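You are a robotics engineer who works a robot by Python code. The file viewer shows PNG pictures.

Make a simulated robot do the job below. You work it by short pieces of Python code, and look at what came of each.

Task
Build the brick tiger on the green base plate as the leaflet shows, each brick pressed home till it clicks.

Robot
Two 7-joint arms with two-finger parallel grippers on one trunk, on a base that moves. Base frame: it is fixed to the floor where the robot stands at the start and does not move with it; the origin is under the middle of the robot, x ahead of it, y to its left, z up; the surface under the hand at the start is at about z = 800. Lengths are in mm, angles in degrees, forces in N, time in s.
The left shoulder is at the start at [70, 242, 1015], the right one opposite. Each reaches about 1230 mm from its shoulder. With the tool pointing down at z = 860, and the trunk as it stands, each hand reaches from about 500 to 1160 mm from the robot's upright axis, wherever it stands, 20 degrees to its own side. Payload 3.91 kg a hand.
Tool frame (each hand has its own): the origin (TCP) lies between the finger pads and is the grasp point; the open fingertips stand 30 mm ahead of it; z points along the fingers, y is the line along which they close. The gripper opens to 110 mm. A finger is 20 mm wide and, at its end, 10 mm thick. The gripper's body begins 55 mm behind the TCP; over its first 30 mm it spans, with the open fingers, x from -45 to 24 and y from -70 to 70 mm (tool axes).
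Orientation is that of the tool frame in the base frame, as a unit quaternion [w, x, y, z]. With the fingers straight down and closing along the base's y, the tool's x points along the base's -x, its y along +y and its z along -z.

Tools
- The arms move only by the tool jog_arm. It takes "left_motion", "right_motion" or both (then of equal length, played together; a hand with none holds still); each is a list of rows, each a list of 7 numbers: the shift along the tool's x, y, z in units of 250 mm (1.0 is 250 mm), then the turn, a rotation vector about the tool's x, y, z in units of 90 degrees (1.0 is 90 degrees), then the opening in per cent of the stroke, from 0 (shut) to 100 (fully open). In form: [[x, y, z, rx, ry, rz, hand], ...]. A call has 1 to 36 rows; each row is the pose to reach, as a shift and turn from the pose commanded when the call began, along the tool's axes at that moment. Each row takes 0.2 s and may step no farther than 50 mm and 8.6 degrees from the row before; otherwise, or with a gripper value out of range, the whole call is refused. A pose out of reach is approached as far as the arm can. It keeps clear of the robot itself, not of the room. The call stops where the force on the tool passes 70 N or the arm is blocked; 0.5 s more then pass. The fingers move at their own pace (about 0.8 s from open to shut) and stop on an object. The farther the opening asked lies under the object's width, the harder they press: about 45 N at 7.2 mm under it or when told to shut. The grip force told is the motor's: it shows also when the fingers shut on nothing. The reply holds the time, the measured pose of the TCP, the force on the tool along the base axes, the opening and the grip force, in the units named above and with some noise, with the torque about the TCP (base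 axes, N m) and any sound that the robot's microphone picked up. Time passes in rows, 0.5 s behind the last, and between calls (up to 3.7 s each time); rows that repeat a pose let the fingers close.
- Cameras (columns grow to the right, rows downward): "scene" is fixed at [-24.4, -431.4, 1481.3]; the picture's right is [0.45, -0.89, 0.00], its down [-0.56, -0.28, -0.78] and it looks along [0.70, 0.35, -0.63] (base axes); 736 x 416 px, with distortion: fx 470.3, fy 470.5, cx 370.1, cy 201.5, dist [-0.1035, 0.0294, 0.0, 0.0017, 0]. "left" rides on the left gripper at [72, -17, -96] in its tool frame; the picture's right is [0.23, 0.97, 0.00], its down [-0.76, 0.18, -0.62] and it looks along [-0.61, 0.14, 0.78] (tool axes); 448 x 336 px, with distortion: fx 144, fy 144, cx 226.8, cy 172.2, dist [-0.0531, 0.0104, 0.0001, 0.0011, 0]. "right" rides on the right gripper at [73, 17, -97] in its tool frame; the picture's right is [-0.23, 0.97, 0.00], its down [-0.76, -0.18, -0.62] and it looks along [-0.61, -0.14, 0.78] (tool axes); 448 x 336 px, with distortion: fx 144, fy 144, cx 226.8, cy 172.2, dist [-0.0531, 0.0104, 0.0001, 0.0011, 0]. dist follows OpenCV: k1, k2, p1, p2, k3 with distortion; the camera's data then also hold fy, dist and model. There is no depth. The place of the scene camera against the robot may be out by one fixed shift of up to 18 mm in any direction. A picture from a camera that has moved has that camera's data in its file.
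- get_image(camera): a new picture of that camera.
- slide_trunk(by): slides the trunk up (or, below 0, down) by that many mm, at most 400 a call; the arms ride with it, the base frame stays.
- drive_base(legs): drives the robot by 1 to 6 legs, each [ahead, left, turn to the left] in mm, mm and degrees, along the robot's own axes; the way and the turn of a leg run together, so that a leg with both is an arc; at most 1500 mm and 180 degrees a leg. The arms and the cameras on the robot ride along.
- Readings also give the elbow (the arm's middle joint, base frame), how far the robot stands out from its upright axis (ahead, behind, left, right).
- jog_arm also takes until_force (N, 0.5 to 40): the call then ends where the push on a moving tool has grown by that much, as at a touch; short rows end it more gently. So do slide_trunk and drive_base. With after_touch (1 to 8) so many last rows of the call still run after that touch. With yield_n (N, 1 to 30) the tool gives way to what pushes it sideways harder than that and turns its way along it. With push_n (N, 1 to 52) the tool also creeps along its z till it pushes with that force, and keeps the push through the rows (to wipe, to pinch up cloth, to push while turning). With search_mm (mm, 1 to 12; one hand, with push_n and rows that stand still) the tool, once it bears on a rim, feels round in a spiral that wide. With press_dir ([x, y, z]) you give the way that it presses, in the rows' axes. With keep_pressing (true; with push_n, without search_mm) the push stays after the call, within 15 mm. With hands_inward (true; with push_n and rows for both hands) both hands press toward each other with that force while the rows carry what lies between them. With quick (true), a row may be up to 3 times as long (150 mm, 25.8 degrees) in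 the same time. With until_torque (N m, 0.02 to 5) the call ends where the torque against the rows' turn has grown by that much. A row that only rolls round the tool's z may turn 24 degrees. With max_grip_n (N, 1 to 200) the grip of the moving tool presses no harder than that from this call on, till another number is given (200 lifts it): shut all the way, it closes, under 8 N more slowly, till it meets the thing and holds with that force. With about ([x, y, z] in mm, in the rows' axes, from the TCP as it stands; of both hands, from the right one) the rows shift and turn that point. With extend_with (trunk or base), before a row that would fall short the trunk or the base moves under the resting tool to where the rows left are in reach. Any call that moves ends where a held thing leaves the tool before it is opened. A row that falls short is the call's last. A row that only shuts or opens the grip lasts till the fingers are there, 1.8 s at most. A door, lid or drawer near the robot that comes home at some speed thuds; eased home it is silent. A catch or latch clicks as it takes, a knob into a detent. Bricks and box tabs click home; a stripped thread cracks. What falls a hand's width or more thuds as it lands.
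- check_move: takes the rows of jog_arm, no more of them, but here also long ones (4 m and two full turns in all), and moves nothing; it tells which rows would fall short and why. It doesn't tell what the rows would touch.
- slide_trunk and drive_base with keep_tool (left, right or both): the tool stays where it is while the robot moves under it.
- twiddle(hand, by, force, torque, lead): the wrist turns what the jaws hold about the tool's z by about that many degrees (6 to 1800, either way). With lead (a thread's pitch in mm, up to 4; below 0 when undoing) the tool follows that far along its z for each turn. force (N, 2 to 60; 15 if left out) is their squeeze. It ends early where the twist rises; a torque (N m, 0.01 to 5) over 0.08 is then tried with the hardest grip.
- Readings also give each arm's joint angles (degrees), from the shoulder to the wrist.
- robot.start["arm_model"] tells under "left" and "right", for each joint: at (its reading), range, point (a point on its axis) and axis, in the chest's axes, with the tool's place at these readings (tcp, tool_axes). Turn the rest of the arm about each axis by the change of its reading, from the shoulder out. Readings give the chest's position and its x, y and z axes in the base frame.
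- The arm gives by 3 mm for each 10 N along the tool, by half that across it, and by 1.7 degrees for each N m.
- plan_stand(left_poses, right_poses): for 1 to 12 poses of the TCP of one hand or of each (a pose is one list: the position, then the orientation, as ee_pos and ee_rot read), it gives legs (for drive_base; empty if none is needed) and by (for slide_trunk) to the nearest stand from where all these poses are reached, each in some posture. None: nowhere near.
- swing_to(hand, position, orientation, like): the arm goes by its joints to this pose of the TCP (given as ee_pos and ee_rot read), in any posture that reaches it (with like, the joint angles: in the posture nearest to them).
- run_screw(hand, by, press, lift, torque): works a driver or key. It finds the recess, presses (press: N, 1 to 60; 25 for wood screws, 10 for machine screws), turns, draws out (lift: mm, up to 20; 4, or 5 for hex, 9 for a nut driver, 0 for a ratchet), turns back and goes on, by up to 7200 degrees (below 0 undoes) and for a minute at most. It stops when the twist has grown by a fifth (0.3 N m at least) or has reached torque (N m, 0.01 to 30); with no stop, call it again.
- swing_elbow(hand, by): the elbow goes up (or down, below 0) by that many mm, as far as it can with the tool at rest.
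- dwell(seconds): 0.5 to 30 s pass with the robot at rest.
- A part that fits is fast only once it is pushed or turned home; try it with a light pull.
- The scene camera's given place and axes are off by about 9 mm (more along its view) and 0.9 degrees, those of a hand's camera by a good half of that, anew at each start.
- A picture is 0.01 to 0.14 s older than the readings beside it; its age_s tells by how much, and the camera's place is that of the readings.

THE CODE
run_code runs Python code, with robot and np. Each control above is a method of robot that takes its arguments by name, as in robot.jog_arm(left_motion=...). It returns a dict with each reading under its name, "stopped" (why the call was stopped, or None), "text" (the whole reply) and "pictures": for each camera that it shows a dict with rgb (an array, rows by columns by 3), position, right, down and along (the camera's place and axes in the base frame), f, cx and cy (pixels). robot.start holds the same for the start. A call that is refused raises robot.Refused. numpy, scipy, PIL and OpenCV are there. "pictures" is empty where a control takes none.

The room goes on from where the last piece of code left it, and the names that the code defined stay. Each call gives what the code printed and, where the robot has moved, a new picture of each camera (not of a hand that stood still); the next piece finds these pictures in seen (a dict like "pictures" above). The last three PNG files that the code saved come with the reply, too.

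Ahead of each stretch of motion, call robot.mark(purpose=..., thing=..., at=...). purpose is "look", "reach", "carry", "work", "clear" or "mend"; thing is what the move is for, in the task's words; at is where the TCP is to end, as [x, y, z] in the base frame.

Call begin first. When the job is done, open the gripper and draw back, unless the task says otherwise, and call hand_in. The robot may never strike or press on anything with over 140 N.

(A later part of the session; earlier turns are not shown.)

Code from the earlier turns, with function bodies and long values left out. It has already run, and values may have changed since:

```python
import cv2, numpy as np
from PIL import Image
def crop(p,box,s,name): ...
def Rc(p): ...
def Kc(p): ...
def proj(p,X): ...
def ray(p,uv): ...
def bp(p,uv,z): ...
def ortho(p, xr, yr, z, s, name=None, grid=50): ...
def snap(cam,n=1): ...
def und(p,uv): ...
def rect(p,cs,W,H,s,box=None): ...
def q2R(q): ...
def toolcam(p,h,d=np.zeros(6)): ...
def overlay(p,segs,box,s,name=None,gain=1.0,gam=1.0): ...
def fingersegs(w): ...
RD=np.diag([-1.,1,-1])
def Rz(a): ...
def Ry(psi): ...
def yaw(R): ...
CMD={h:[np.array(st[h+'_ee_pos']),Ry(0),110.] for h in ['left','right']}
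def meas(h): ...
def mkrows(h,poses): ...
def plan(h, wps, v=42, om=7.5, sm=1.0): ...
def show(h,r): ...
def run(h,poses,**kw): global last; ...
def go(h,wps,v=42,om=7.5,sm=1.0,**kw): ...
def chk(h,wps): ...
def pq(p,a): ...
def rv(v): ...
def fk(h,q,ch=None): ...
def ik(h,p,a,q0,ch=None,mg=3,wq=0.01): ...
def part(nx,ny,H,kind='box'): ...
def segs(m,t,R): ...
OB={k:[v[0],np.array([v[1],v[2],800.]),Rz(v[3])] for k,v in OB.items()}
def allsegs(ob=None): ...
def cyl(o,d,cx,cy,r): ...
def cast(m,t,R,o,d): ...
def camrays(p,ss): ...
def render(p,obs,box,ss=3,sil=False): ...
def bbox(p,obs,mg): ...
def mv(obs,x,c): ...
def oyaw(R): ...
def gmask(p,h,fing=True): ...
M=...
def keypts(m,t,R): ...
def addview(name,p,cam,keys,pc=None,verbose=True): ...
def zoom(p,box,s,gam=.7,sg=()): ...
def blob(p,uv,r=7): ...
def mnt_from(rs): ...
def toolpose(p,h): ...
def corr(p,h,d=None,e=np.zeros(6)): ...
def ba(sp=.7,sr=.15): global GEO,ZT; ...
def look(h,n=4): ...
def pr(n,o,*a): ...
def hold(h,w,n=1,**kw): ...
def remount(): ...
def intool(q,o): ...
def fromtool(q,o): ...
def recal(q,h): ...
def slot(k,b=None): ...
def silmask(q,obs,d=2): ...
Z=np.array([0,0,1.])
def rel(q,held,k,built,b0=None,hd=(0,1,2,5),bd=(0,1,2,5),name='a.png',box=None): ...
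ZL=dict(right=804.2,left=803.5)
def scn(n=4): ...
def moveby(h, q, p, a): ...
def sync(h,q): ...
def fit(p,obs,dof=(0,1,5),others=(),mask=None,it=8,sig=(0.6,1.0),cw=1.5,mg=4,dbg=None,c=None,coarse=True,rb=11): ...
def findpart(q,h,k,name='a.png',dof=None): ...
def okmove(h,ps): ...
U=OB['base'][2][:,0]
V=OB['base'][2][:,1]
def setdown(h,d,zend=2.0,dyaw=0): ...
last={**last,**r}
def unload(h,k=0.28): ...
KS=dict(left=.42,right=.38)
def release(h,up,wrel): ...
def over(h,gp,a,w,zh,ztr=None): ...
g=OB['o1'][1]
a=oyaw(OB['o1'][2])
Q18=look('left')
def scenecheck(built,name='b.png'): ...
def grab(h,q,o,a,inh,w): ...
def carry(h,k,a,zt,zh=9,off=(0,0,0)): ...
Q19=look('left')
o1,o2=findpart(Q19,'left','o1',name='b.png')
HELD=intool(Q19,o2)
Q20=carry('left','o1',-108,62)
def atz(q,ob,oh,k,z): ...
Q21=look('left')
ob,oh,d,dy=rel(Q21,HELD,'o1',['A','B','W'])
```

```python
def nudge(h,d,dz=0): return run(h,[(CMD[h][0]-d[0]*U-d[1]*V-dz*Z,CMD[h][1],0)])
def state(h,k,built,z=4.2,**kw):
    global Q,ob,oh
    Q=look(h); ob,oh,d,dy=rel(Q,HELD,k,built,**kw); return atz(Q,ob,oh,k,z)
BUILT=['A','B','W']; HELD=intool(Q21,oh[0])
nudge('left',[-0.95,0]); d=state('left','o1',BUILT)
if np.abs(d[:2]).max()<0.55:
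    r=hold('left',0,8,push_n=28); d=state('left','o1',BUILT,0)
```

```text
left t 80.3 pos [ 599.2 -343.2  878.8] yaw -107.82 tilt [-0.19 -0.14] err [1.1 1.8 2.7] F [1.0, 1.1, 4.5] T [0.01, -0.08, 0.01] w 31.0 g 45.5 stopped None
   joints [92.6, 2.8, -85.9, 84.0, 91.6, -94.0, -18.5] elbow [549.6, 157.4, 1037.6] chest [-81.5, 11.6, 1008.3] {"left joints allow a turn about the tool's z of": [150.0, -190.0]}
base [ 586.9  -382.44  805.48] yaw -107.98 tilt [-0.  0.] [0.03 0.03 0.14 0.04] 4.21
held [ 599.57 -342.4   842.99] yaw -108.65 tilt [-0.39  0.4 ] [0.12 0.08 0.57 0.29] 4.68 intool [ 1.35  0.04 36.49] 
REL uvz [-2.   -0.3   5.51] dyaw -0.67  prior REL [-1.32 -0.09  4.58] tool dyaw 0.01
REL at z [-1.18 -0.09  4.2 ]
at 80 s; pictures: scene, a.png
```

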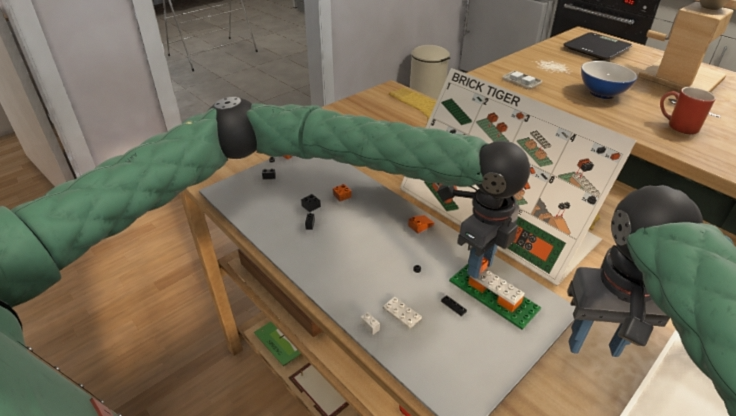

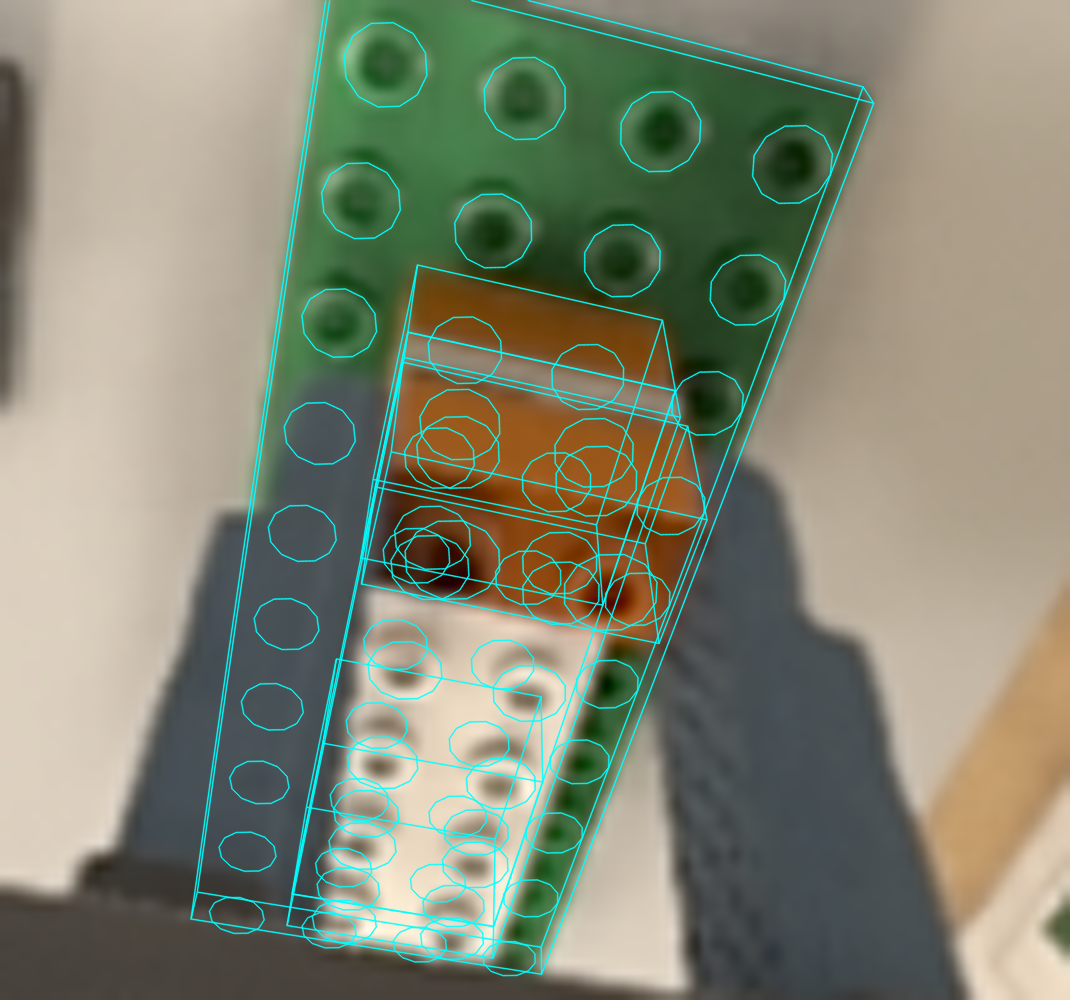

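```python
r=hold('left',0,2,push_n=30,search_mm=2); d=state('left','o1',BUILT,0)
```

```text
left t 97.2 pos [ 599.1 -342.2  879.1] yaw -108.80 tilt [-0.16  0.03] err [1.  2.8 3. ] F [-3.9, -0.6, 8.0] T [-0.03, 0.03, -0.07] w 31.0 g 45.2 stopped None
   joints [90.8, 2.8, -83.7, 84.1, 89.7, -96.0, -19.5] elbow [549.1, 161.9, 1020.0] chest [-83.1, 11.0, 1008.3] {'left_mean force': [-0.18, 0.2, 7.97], 'right_mean force': [0.02, -0.04, 0.01], "left joints allow a turn about the tool's z of": [150.0, -190.0], 'the left tool went since the first touch': [0.4, 2.4, 0.0]}
base [ 587.24 -379.58  806.32] yaw -109.54 tilt [-0.  0.] [0.03 0.03 0.14 0.04] 4.34
held [ 600.56 -337.07  848.12] yaw -109.73 tilt [-0.32  0.56] [0.11 0.07 0.47 0.27] 5.27 intool [ 4.59 -1.29 31.9 ] 
REL uvz [-4.52 -1.66  9.8 ] dyaw -0.19  prior REL [-0.61 -0.08  4.28] tool dyaw 0.65
REL at z [ 1.6  -0.09  0.  ]
at 97 s; pictures: scene, a.png
```

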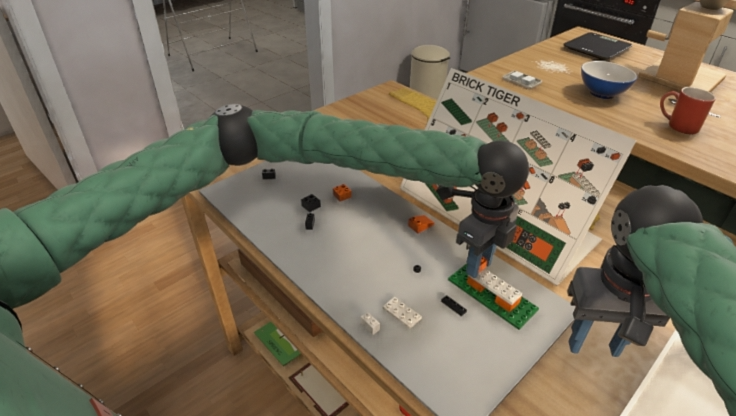

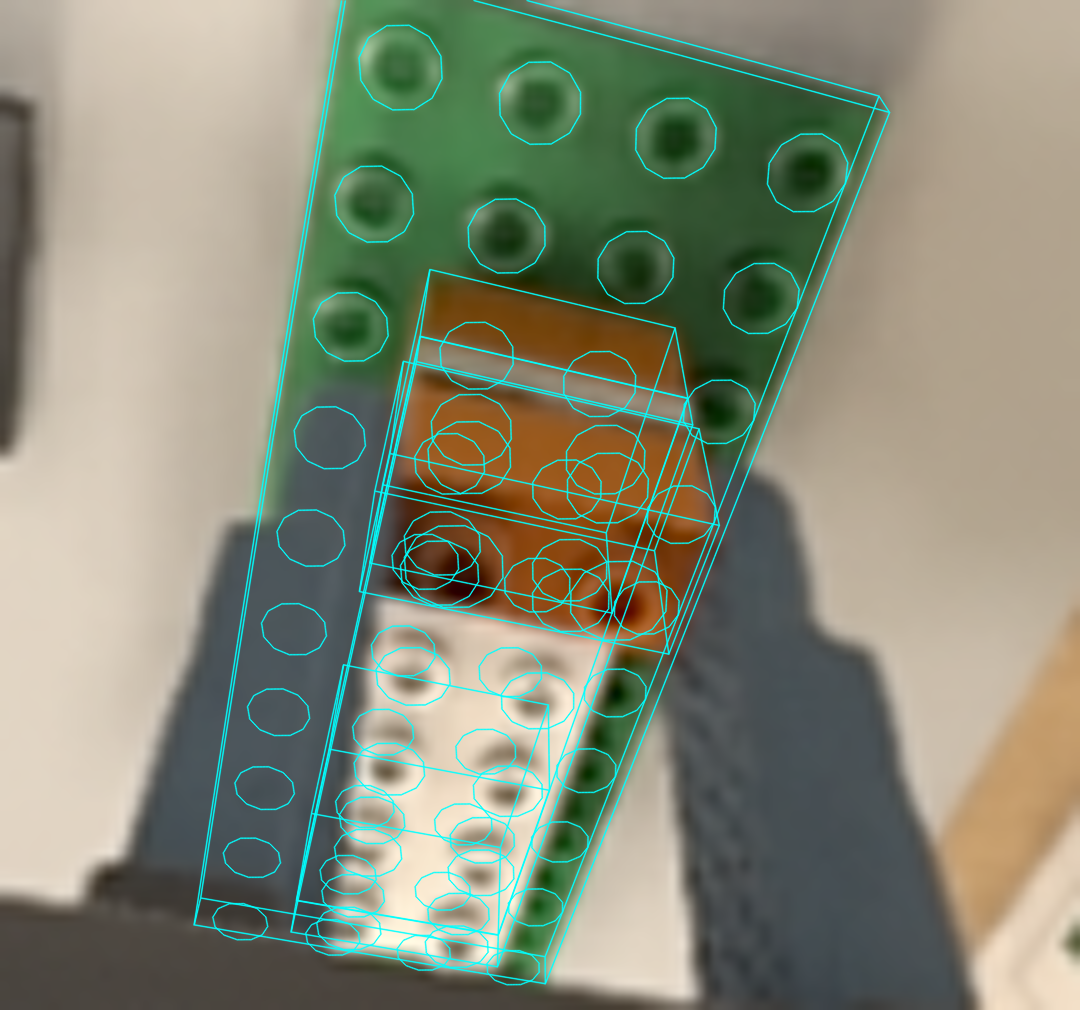

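```python
OB['base']=['base',np.r_[ob[0][1][:2],805.5],ob[0][2]]; HELD[1]=np.array([0.2,0.37,37.75])
r=hold('left',0,8,push_n=28); d=state('left','o1',BUILT,0,hd=(0,1,5))
```

```text
left t 99.0 pos [ 599.4 -342.2  879. ] yaw -107.82 tilt [-0.44 -0.18] err [ 0.3  0.  -0.1] F [-4.2, 1.2, 27.1] T [-0.09, -0.01, 0.02] w 31.0 g 45.0 stopped None
   joints [90.6, 2.8, -83.6, 83.9, 89.4, -95.8, -18.8] elbow [549.7, 160.6, 1019.1] chest [-84.2, 12.4, 1007.1] {'left_mean force': [-3.85, 1.47, 25.25], 'right_mean force': [-0.01, -0.1, 0.0], "left joints allow a turn about the tool's z of": [150.0, -190.0]}
base [ 587.92 -378.87  805.24] yaw -109.56 tilt [-0.  0.] [0.03 0.03 0.14 0.04] 4.27
held [ 601.3  -341.04  841.15] yaw -108.82 tilt [-0.64  0.29] [0.12 0.07 0.33] 4.8 intool [ 0.32  0.27 37.75] 
REL uvz [-0.13 -0.05  3.9 ] dyaw 0.74  prior REL [-0.    0.05  3.9 ] tool dyaw 1.64
REL at z [2.34 0.66 0.  ]
at 99 s; pictures: scene, a.png
```

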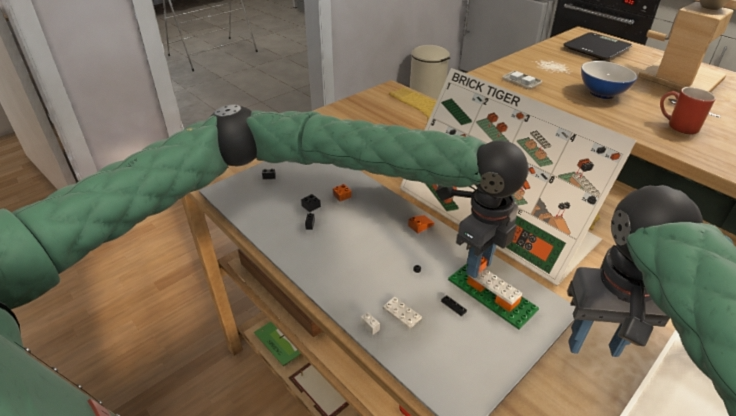

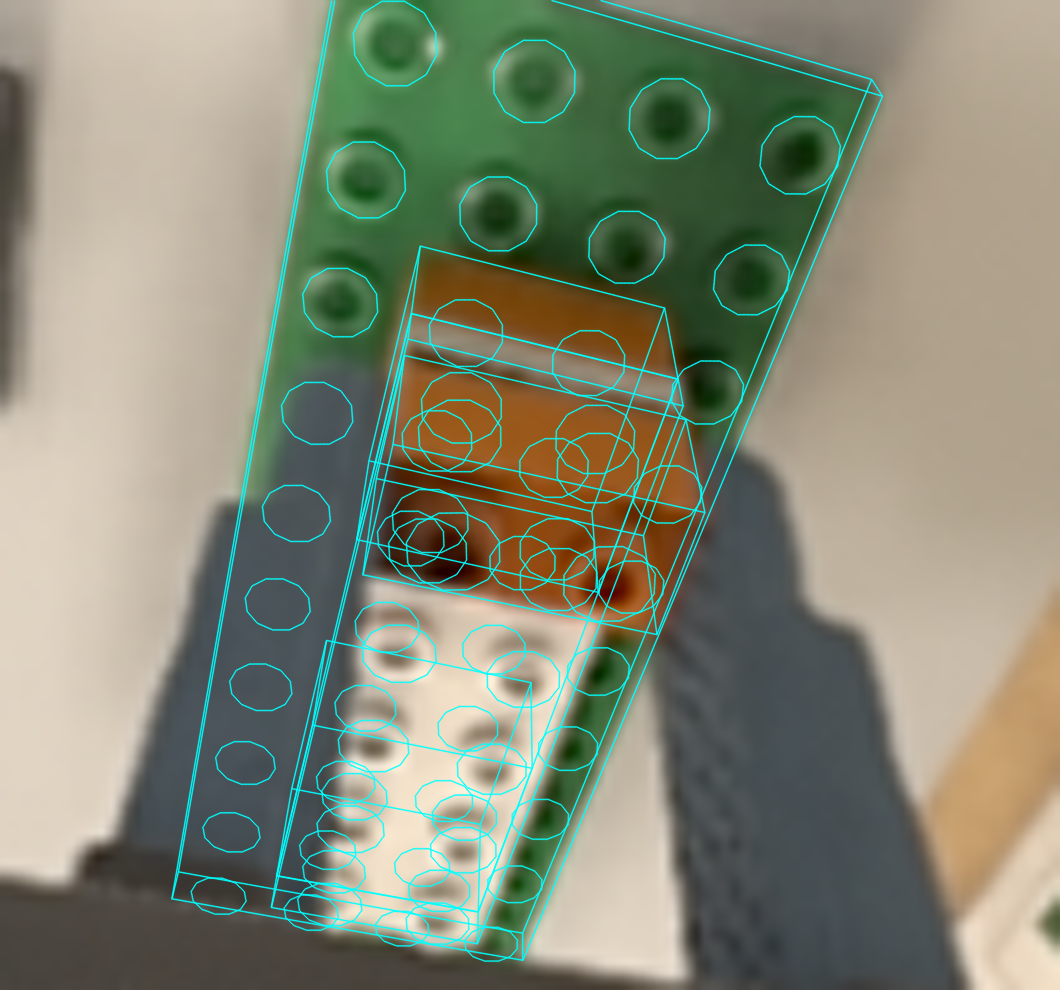

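```python
p=CMD['left'][0]; R_=CMD['left'][1]
r=run('left',[(p,Rz(-a)@R_,0) for a in (.8,1.5,1.5,1.5,1.5,1.5,1.5,1.5)],push_n=42); d=state('left','o1',BUILT,0,hd=(0,1,5))
```

```text
left t 100.8 pos [ 599.5 -342.2  878.8] yaw -109.12 tilt [-0.15 -0.39] err [ 0.1  0.  -0.2] F [-3.4, 3.5, 42.1] T [-0.07, -0.12, 0.05] w 31.0 g 45.7 stopped None
   joints [90.6, 2.7, -83.6, 83.7, 89.2, -95.9, -20.1] elbow [547.9, 158.5, 1019.2] chest [-86.1, 13.0, 1008.3] {'left_mean force': [-3.68, 4.01, 41.67], 'right_mean force': [0.1, -0.08, -0.03], "left joints allow a turn about the tool's z of": [150.0, -190.0]}
base [ 586.77 -379.96  805.67] yaw -109.69 tilt [-0.  0.] [0.03 0.03 0.14 0.04] 4.45
held [ 600.36 -342.03  841.48] yaw -110.06 tilt [-0.53  0.06] [0.1  0.06 0.3 ] 4.57 intool [ 0.35  0.28 37.75] 
REL uvz [-0.29  0.02  3.82] dyaw -0.37  prior REL [-0.14  0.12  3.82] tool dyaw 0.44
REL at z [2.12 0.68 0.  ]
at 101 s; pictures: scene, a.png
```

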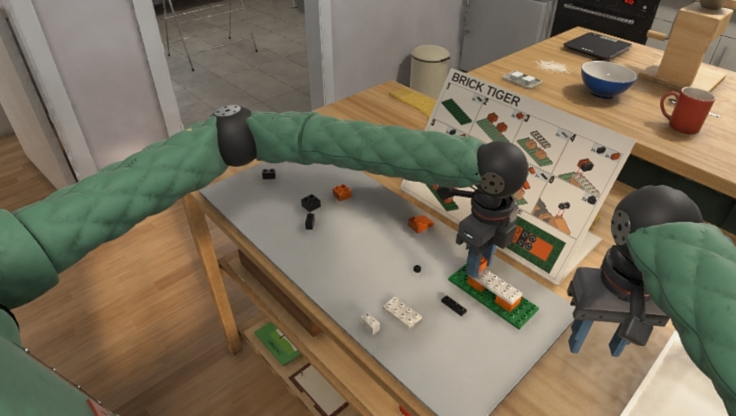

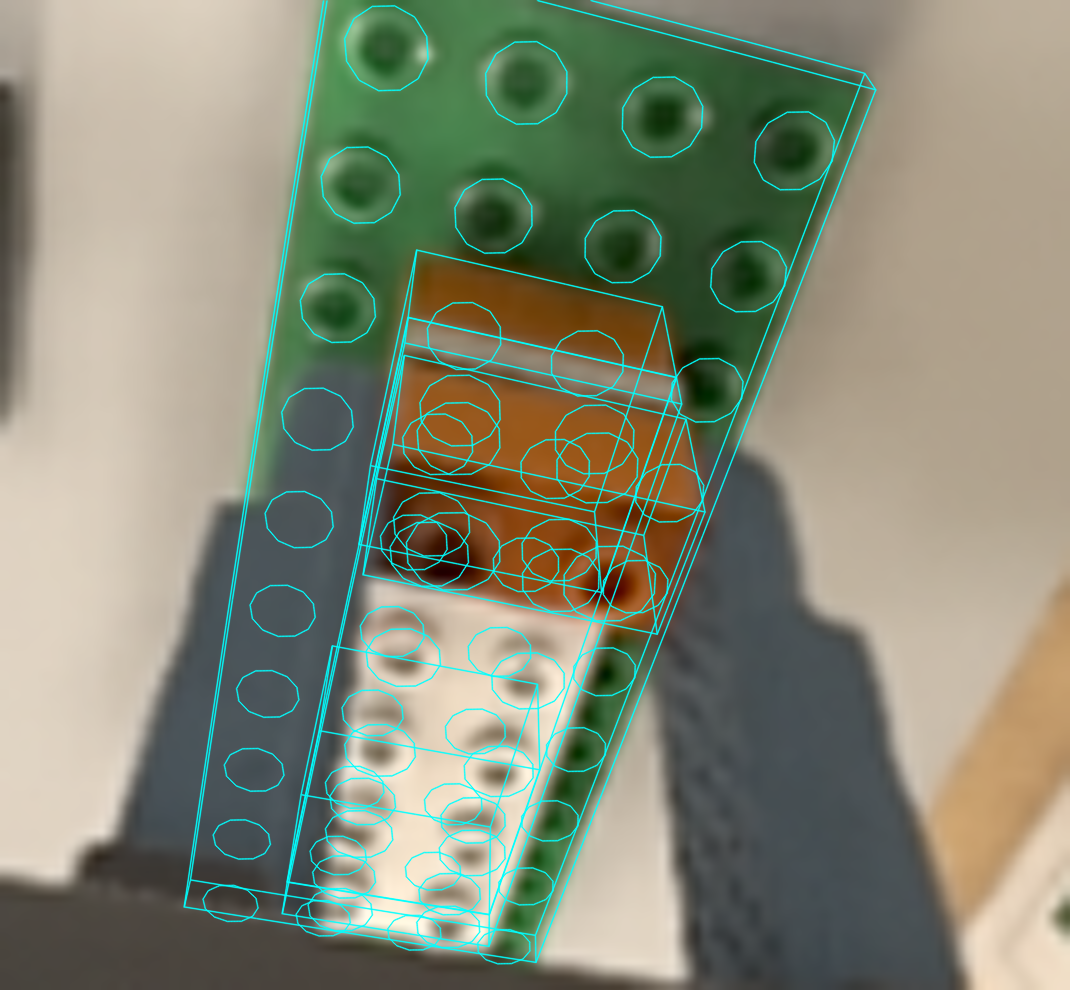

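```python
OB['base']=['base',np.r_[ob[0][1][:2],805.5],ob[0][2]]; U=OB['base'][2][:,0];V=OB['base'][2][:,1]
robot.mark(purpose='mend',thing='line the orange 1x2 up on its studs',at=(CMD['left'][0]+0.8*U-4*Z).tolist())
def liftoff(h,sh,dyaw=0,gap=0.6):
    F=max(last[h+'_force'][2],0); p=meas(h)[0]; R=CMD[h][1]; CMD[h][0]=p-KS[h]*F*Z
    return run(h,[(p-KS[h]*F*.5*Z,R,0),(p,R,0),(p+gap*Z+sh,Rz(dyaw)@R,0)])
liftoff('left',0.8*U+[-0.7,0,0],-0.3,0.3)
d=state('left','o1',BUILT,4.2,hd=(0,1,5))
```

```text
left t 101.9 pos [ 599.9 -341.9  877.6] yaw -109.79 tilt [0.25 0.04] err [ 1.4  1.1 -1.5] F [0.3, -0.8, -0.1] T [0.0, -0.02, -0.02] w 31.0 g 44.8 stopped None
   joints [90.6, 2.7, -83.4, 84.0, 89.5, -96.5, -20.4] elbow [547.9, 158.5, 1019.2] chest [-81.2, 10.2, 1008.7] {"left joints allow a turn about the tool's z of": [150.0, -190.0], 'heard': 'click'}
base [ 585.57 -378.59  811.43] yaw -110.08 tilt [-0.  0.] [0.03 0.03 0.15 0.05] 4.73
held [ 599.15 -342.6   841.51] yaw -109.46 tilt [-0.04  0.52] [0.11 0.07 0.31] 4.93 intool [-0.76  0.65 37.75] 
REL uvz [ 1.53  0.39 -1.92] dyaw 0.62  prior REL [ 0.57  0.11 -1.92] tool dyaw 0.20
REL at z [-2.34 -0.6   4.2 ]
at 102 s; pictures: scene, a.png
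```

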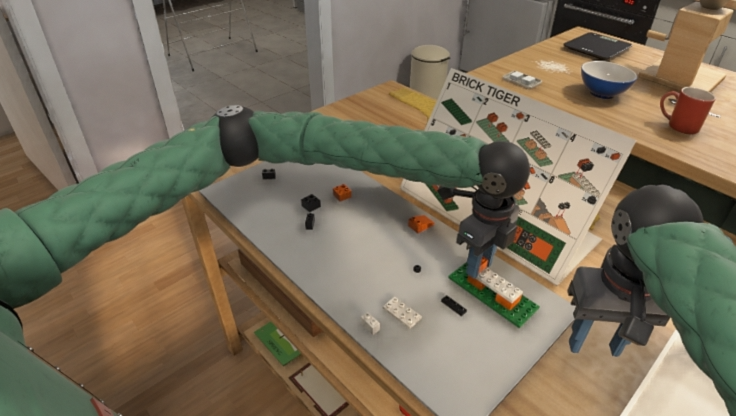

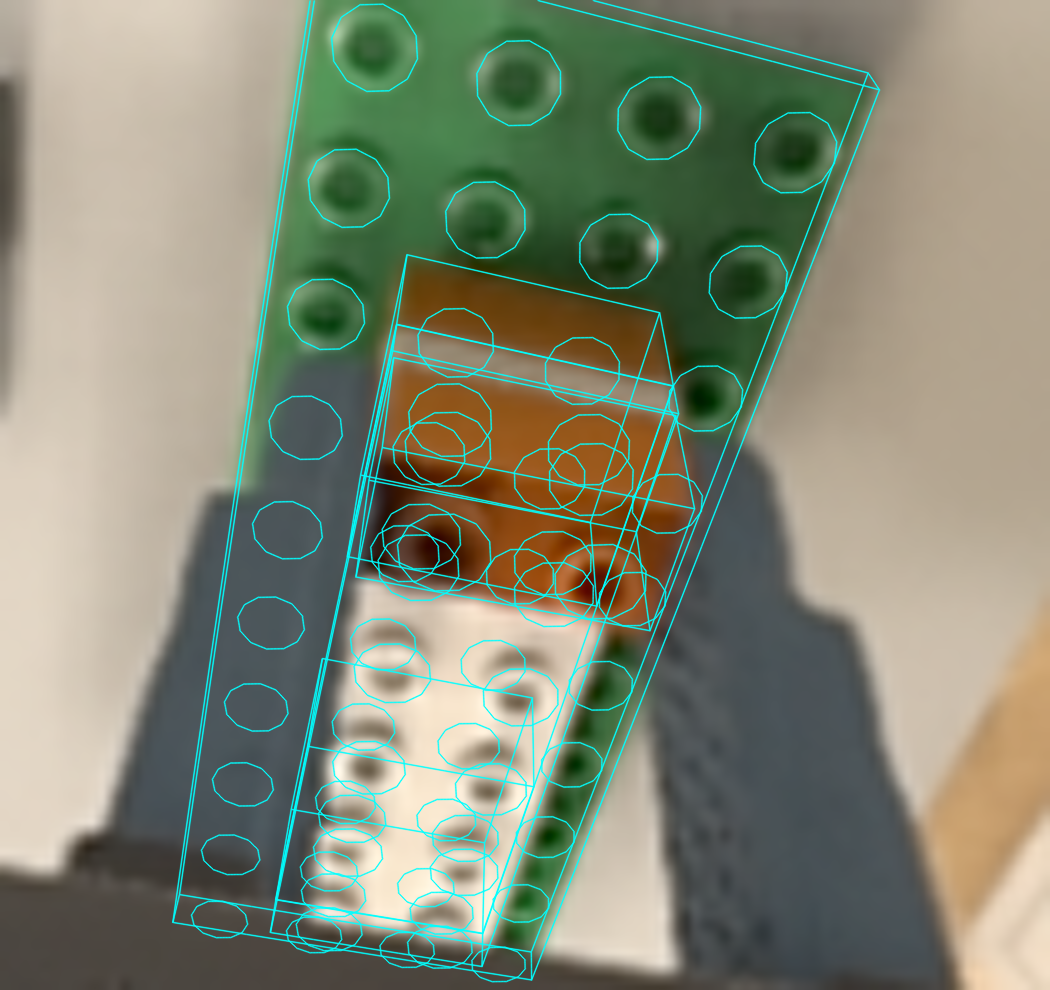

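```python
o,x,sd,e=fit(Q,[slot(k,ob[0]) for k in ['base']+BUILT+['o1']],range(6),mask=Q['mask']); pr('all',o[0],sd,e,intool(Q,o[-1])[1])
robot.mark(purpose='work',thing='press the orange 1x2 home',at=(CMD['left'][0]-4.5*Z).tolist())
p=CMD['left'][0].copy(); R_=CMD['left'][1]
run('left',[(p-z*Z,R_,0) for z in (2.5,5,8,11)])
Q=look('left')
o,x,sd,e=fit(Q,[slot(k) for k in ['base']+BUILT+['o1']],range(6),mask=Q['mask']); pr('all',o[0],sd,e,intool(Q,o[-1])[1])
ob,oh,d,dy=rel(Q,HELD,'o1',BUILT,hd=(0,1,5)); atz(Q,ob,oh,'o1',0)
```

```text
all [ 585.44 -378.42  811.21] yaw -110.13 tilt [0.67 0.35] [0.05 0.05 0.15 0.07 0.1  0.05] 4.72 [ 0.6075711  0.4300041 35.7057752]
left t 103.0 pos [ 598.8 -341.3  873.1] yaw -109.79 tilt [ 0.16 -0.03] err [0.3 1.7 5. ] F [-1.1, 1.5, 14.8] T [0.05, 0.04, -0.01] w 31.0 g 45.2 stopped None
   joints [90.2, 2.6, -83.6, 83.9, 89.1, -96.2, -20.5] elbow [548.4, 161.5, 1012.5] chest [-82.5, 11.5, 1007.4] {"left joints allow a turn about the tool's z of": [150.0, -190.0]}
all [ 587.58 -378.94  805.19] yaw -109.93 tilt [0.44 0.32] [0.05 0.05 0.13 0.07 0.09 0.05] 4.5 [ 0.44049864  0.43702974 35.98716257]
base [ 587.72 -379.01  805.37] yaw -109.85 tilt [-0.  0.] [0.03 0.03 0.14 0.04] 4.5
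held [ 601.15 -342.73  835.63] yaw -109.40 tilt [-0.07  0.44] [0.12 0.07 0.3 ] 4.91 intool [-0.73  0.6  37.75] 
REL uvz [ 1.32  0.31 -1.73] dyaw 0.45  prior REL [ 0.39  0.08 -1.73] tool dyaw 0.16
REL at z [0.22 0.03 0.  ]
at 103 s; pictures: scene, left, a.png
```

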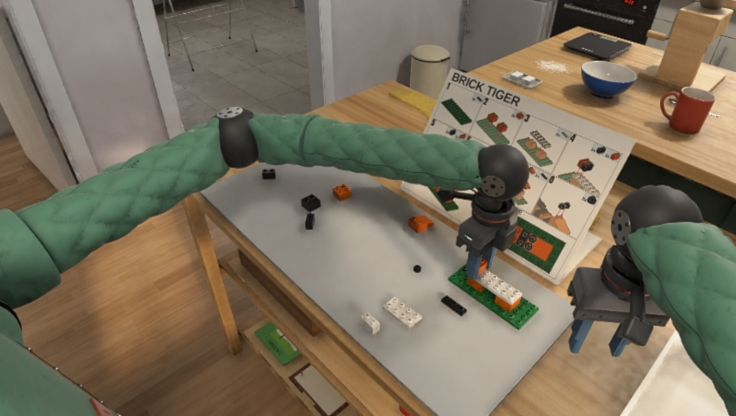

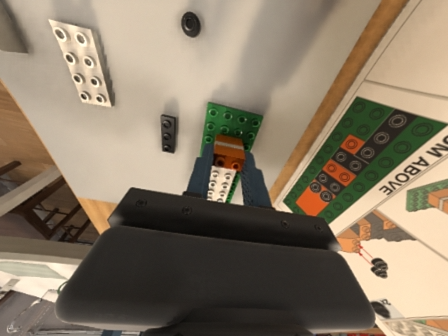

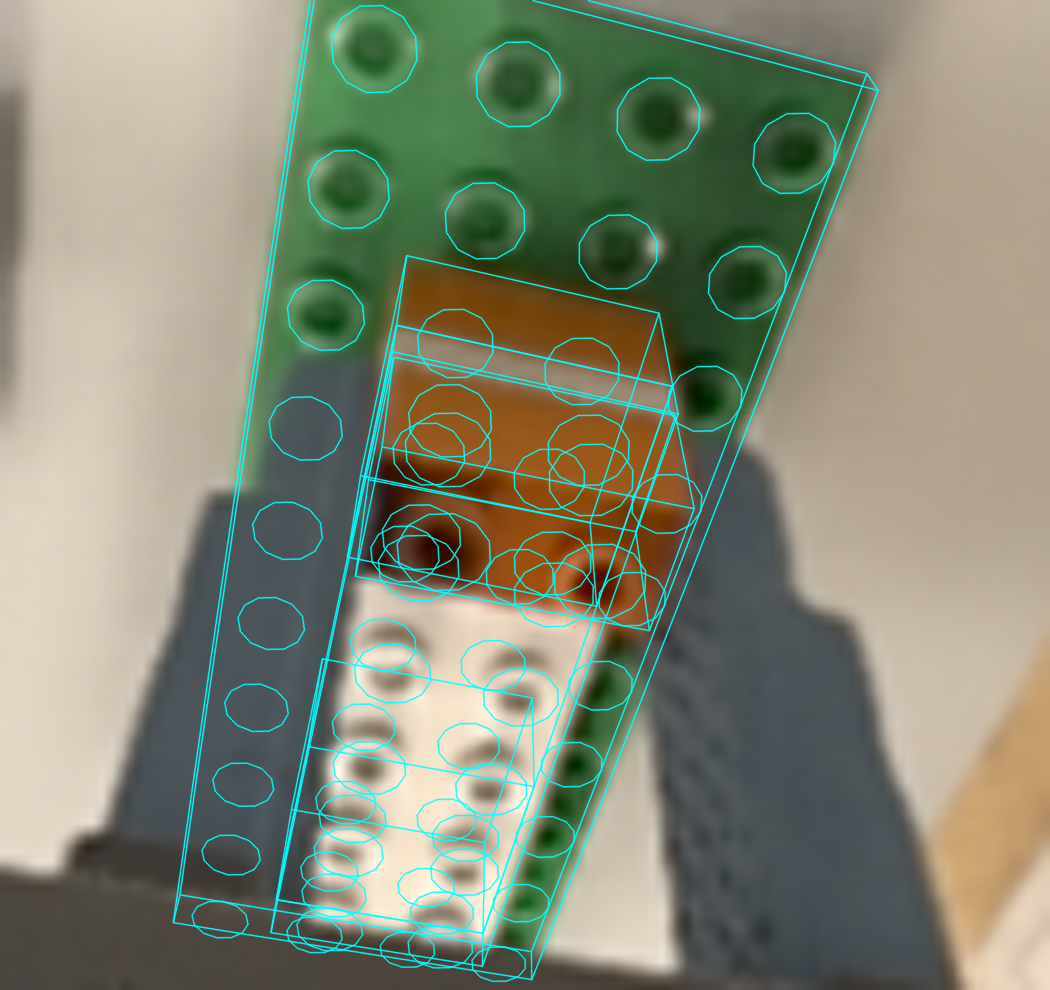

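```python
def setbase(b):
    global U,V
    OB['base']=['base',np.r_[b[1][:2],805.4],Rz(oyaw(b[2]))]; U=OB['base'][2][:,0];V=OB['base'][2][:,1]
setbase(ob[0]); BUILT.append('o1')
robot.mark(purpose='clear',thing='orange 1x2 brick',at=(meas('left')[0]+34*Z).tolist())
release('left',34,42)
a=oyaw(OB['k1'][2]); g=OB['k1'][1]+[0,-1.5,0]-Ry(a)@[3.8,0,0]; print(g,a)
robot.mark(purpose='reach',thing='black 1x2 brick (second stripe)',at=[g[0],g[1],843])
over('left',g,a,42,869)
Q=look('left'); print(Q['tp']); ZL['left']=804.7; o1,o2=findpart(Q,'left','k1'); findpart(Q,'left','x1',name=None);findpart(Q,'left','C',name=None)
S5,o=scenecheck(BUILT)
```

```text
left t 104.9 pos [ 599.4 -343.1  905.9] yaw -109.63 tilt [-0.09 -0.07] err [ 0.6 -1.8 -1.2] F [0.6, 0.2, 0.2] T [0.02, -0.01, -0.01] w 41.9 g 0.1 stopped None
   joints [92.8, 2.6, -82.5, 83.5, 91.5, -97.6, -20.4] elbow [545.7, 159.0, 1037.0] chest [-82.7, 9.5, 1002.5] {"left joints allow a turn about the tool's z of": [150.0, -190.0]}
[598.36228059  21.15129504 803.85900081] -65.10192139359232
left t 107.7 pos [597.5  20.6 868.2] yaw -65.09 tilt [0.16 0.03] err [-0.9 -0.6 -0.8] F [0.5, -0.1, 0.1] T [-0.02, -0.02, 0.01] w 41.9 g 0.1 stopped None
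   joints [88.4, 40.9, -81.5, 115.2, 91.6, -97.2, 17.3] elbow [491.4, 508.0, 997.3] chest [-82.5, 13.2, 1005.3] {"left joints allow a turn about the tool's z of": [180.0, -150.0]}
[598.11589274  20.74786117 868.43862899]
k1 [596.4   23.68 804.7 ] yaw -66.04 tilt [-0.  0.] [0.05 0.04 0.19] 2.71 intool [ 3.1  -0.54 63.75]
 free z [597.08  22.9  802.63] yaw -65.87 tilt [-0.  0.] [0.05 0.04 0.38 0.17] 2.59 intool [ 2.09 -0.26 65.82]
x1 [651.67  56.92 804.7 ] yaw -20.71 tilt [-0.  0.] [0.04 0.03 0.13] 2.78 intool [10.16 63.56 63.99]
 free z [652.75  56.72 803.12] yaw -20.60 tilt [-0.  0.] [0.05 0.03 0.29 0.13] 2.66 intool [ 9.53 64.46 65.57]
C [717.96  13.87 804.7 ] yaw -30.14 tilt [-0.  0.] [0.07 0.07 0.23] 3.47 intool [-56.67 105.76  63.83]
 free z [719.1  13.4 803.7] yaw -30.32 tilt [-0.  0.] [0.1  0.07 0.8  0.24] 3.46 intool [-57.58 106.6   64.83]
scene base [ 588.35 -379.53  803.86] yaw -109.89 tilt [-0.  0.] [0.04 0.04 0.05] 3.7
at 108 s; pictures: scene, left, a.png, b.png
```

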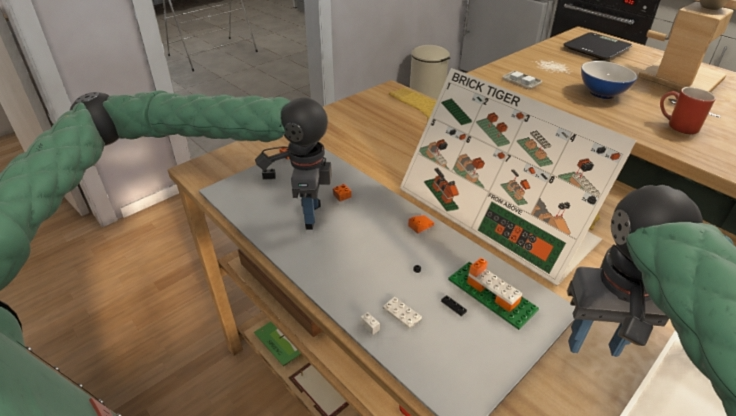

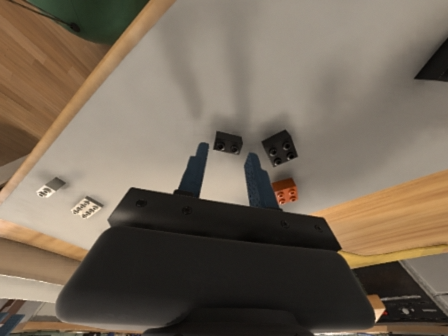

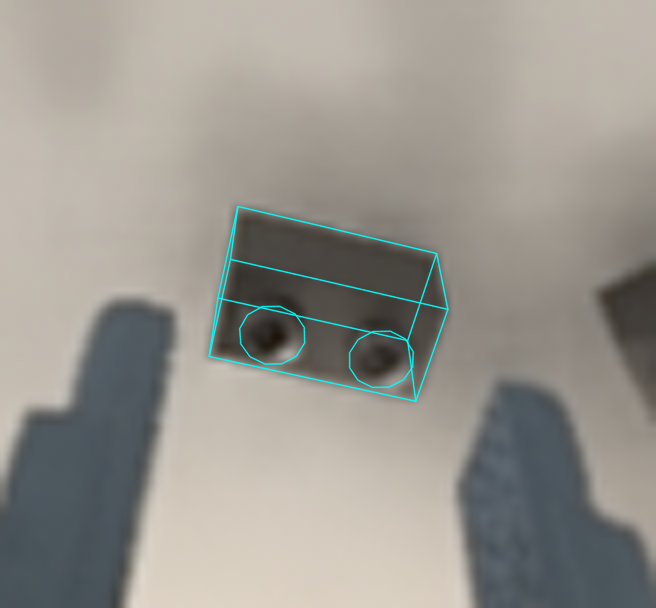

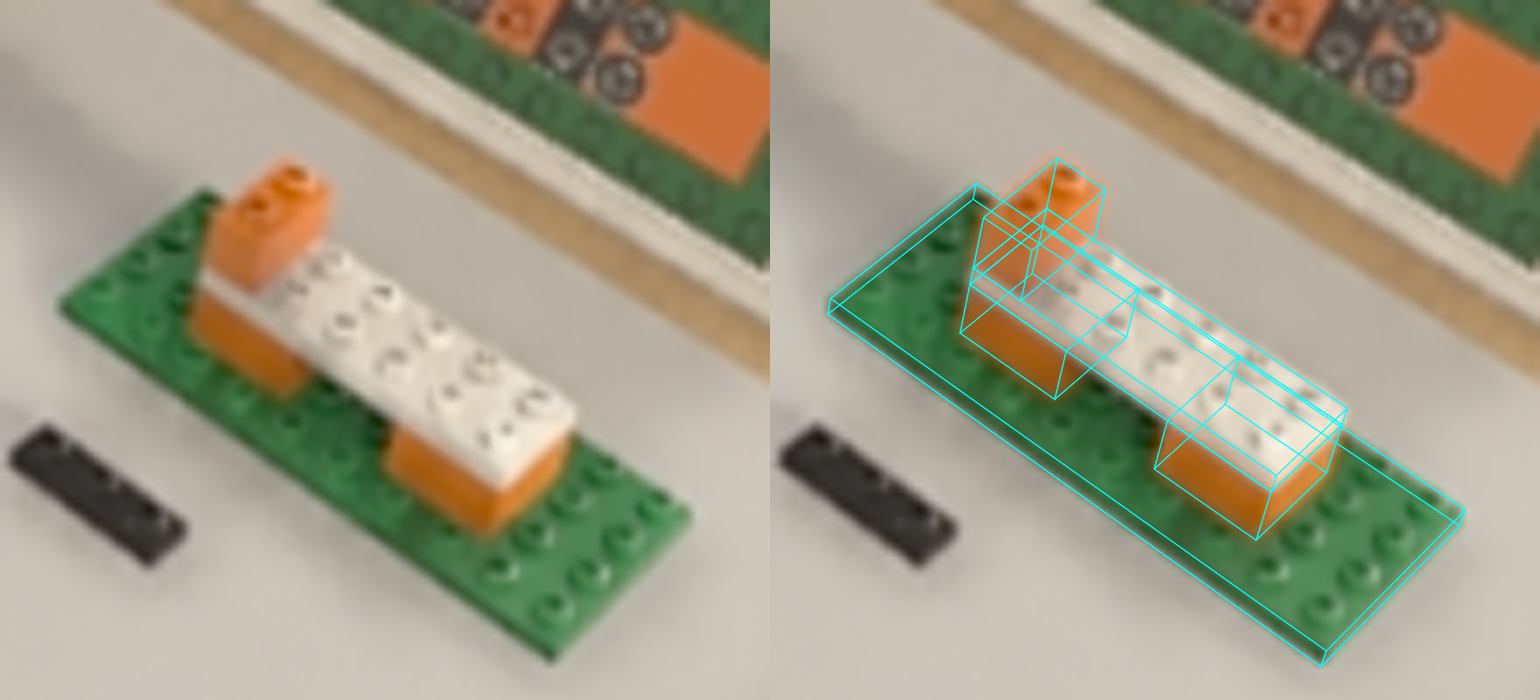

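```python
ZL['left']=803.8; o1,_=findpart(Q,'left','k1',name=None); OB['k1']=o1
grab('left',Q,o1,oyaw(o1[2]),(4,0.35,38),42)
Q=look('left'); QG=Q; print(Q['tp']); o1,o2=findpart(Q,'left','k1',name='b.png'); findpart(Q,'left','x1',name=None); HELD=intool(Q,o1)
assert 28<last['left_gripper_width']<33
robot.mark(purpose='carry',thing='black 1x2 brick (second stripe)',at=(slot('k1')[1]+38*Z+4*U).tolist())
Q=carry('left','k1',oyaw(OB['base'][2]),78,10,(3.5,0,0))
ob,oh,d,dy=rel(Q,HELD,'k1',BUILT,name=None);ob,oh,d,dy=rel(Q,HELD,'k1',BUILT,hd=(0,1,5))
```

```text
k1 [596.67  23.33 803.8 ] yaw -65.82 tilt [-0.  0.] [0.05 0.04 0.19] 2.64 intool [ 2.66 -0.44 64.65]
 free z [597.06  22.89 802.65] yaw -65.90 tilt [-0.  0.] [0.05 0.04 0.39 0.17] 2.59 intool [ 2.1  -0.27 65.8 ]
left t 109.5 pos [598.1  20.5 842.9] yaw -65.66 tilt [-0.06 -0.1 ] err [-0.1  0.6  0.5] F [0.4, -0.3, -0.5] T [0.0, 0.02, -0.01] w 30.9 g 45.1 stopped None
   joints [86.6, 41.0, -82.2, 115.5, 89.6, -95.8, 16.7] elbow [484.6, 508.0, 984.1] chest [-82.5, 13.1, 1005.3] {"left joints allow a turn about the tool's z of": [180.0, -150.0]}
[598.81840861  19.61016919 842.10584121]
k1 [597.39  23.73 803.8 ] yaw -65.37 tilt [-0.  0.] [0.11 0.07 0.32] 3.64 intool [ 4.34  0.39 38.31]
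 free z [598.03  22.88 802.07] yaw -65.76 tilt [-0.  0.] [0.11 0.08 0.59 0.32] 3.61 intool [ 3.3   0.62 40.04]
x1 [653.15  56.48 803.8 ] yaw -20.93 tilt [-0.  0.] [0.04 0.03 0.13] 3.03 intool [11.21 64.69 38.31]
 free z [653.54  56.41 803.31] yaw -20.82 tilt [-0.  0.] [0.05 0.03 0.26 0.13] 3.01 intool [10.98 65.02 38.8 ]
left t 113.2 pos [ 592.8 -364.7  884.8] yaw -109.63 tilt [0. 0.] err [-0.  -1.  -0.9] F [0.2, -0.6, 0.1] T [-0.01, -0.02, 0.0] w 30.9 g 45.1 stopped None
   joints [91.6, 0.4, -83.1, 81.9, 90.1, -96.6, -20.0] elbow [543.9, 137.8, 1023.8] chest [-82.7, 10.4, 1002.0] {"left joints allow a turn about the tool's z of": [150.0, -190.0]}
[ 593.84570489 -364.00381676  886.11066617]
base [ 587.43 -379.08  805.41] yaw -110.12 tilt [-0.  0.] [0.02 0.03 0.09 0.03] 4.17
held [ 595.39 -357.3   850.92] yaw -110.51 tilt [ 0.06 -0.14] [0.09 0.07 0.44 0.35] 4.73 intool [ 6.77 -0.89 35.2 ] 
REL uvz [ 0.82 -0.02 13.51] dyaw -0.39  prior REL [ 3.23  1.29 10.41] tool dyaw 0.32
base [ 587.43 -379.08  805.41] yaw -110.12 tilt [-0.  0.] [0.02 0.03 0.09 0.03] 4.17
held [ 595.35 -359.49  847.81] yaw -110.37 tilt [ 0.06 -0.14] [0.1  0.06 0.37] 4.68 intool [ 4.69 -0.2  38.31] 
REL uvz [ 2.89  0.7  10.41] dyaw -0.25  prior REL [ 3.23  1.29 10.41] tool dyaw 0.32
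at 113 s; pictures: scene, left, b.png, a.png
```

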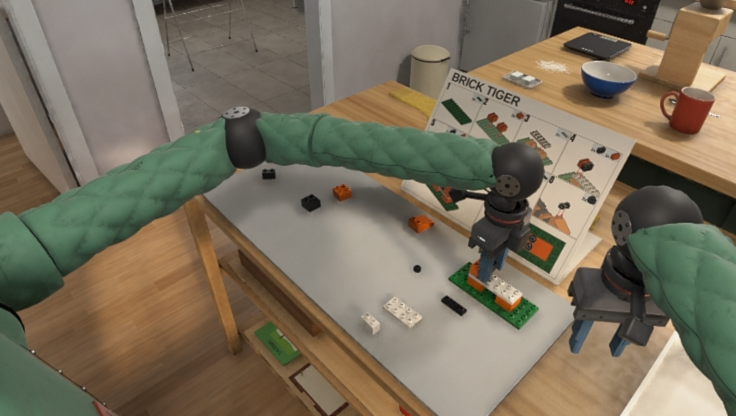

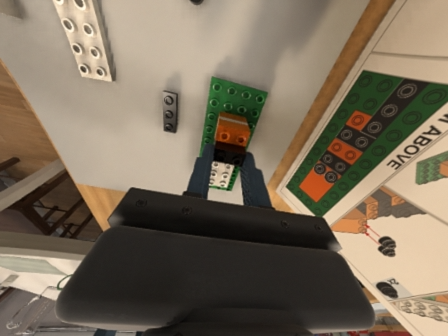

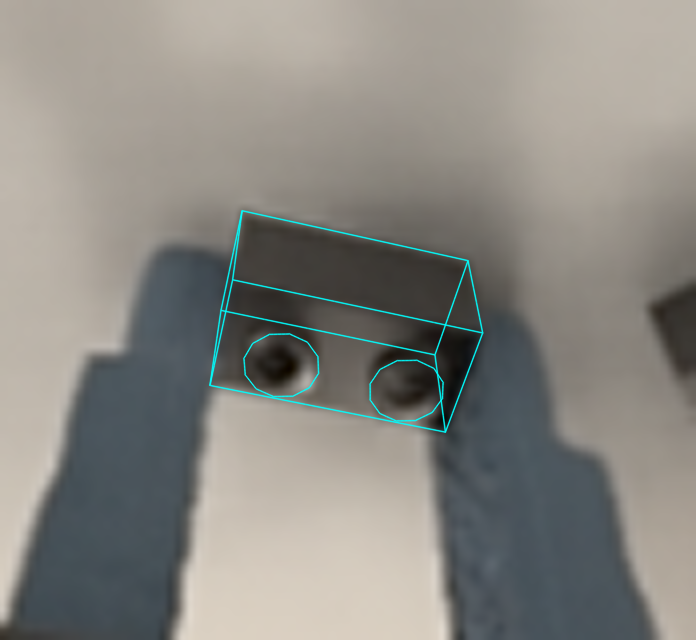

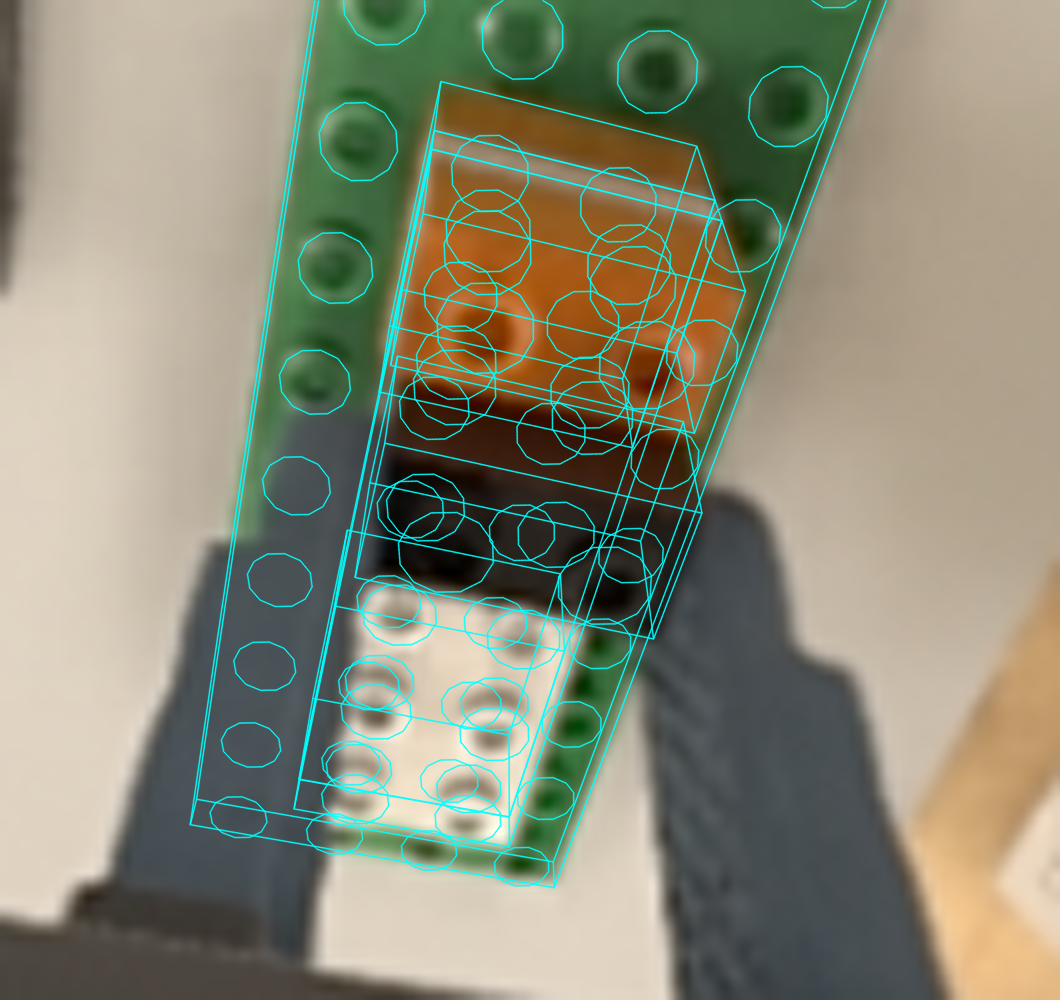

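```python
HELD=['b12',np.array([4.17,0.42,38.6]),RD.copy()]
def rel0(h,k,name='a.png',bd=(0,1,2,5)):
    global Q,ob
    Q=look(h); hb=fromtool(Q,HELD); mk=Q['mask']|silmask(Q,[hb])
    ob,x,sd,e=fit(Q,[slot(j) for j in ['base']+BUILT],bd,mask=mk,it=12); pr('base',ob[0],sd,e)
    d=ob[0][2].T@(hb[1]-slot(k,ob[0])[1]); dy=(yaw(Q['tR'])-oyaw(ob[0][2])+45)%90-45; print('REL',d.round(2),'tool dyaw %.2f'%dy)
    box=bbox(Q,[hb],30); s=int(650/(box[2]-box[0]))
    if name: Image.fromarray(np.hstack([overlay(Q,[],box,s,gam=.6),overlay(Q,segs(*hb)+segs(*ob[-1]),box,s,gam=.6)])).save(name)
    return d,dy
robot.mark(purpose='work',thing='press the black 1x2 home',at=(CMD['left'][0]-3.6*U-1.3*V-10*Z).tolist())
p=CMD['left'][0]; R_=Rz(-.2)@CMD['left'][1]
run('left',[(p-2*U-1.3*V-3*Z,R_,0),(p-3.8*U-1.3*V-4.9*Z,R_,0)])
d,dy=rel0('left','k1')
```

```text
left t 113.8 pos [ 592.6 -361.1  879.7] yaw -109.63 tilt [0. 0.] err [-0.3 -1.4 -1.1] F [0.4, 0.8, -0.5] T [0.0, 0.01, -0.03] w 30.9 g 45.5 stopped None
   joints [91.2, 0.8, -83.3, 82.4, 89.8, -96.4, -19.9] elbow [543.1, 142.7, 1016.2] chest [-82.6, 10.6, 1002.0] {"left joints allow a turn about the tool's z of": [150.0, -190.0]}
base [ 586.63 -378.86  805.93] yaw -110.20 tilt [-0.  0.] [0.02 0.02 0.09 0.03] 4.15
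REL [ 0.58 -0.    4.19] tool dyaw 0.41
at 114 s; pictures: scene, left, a.png
```

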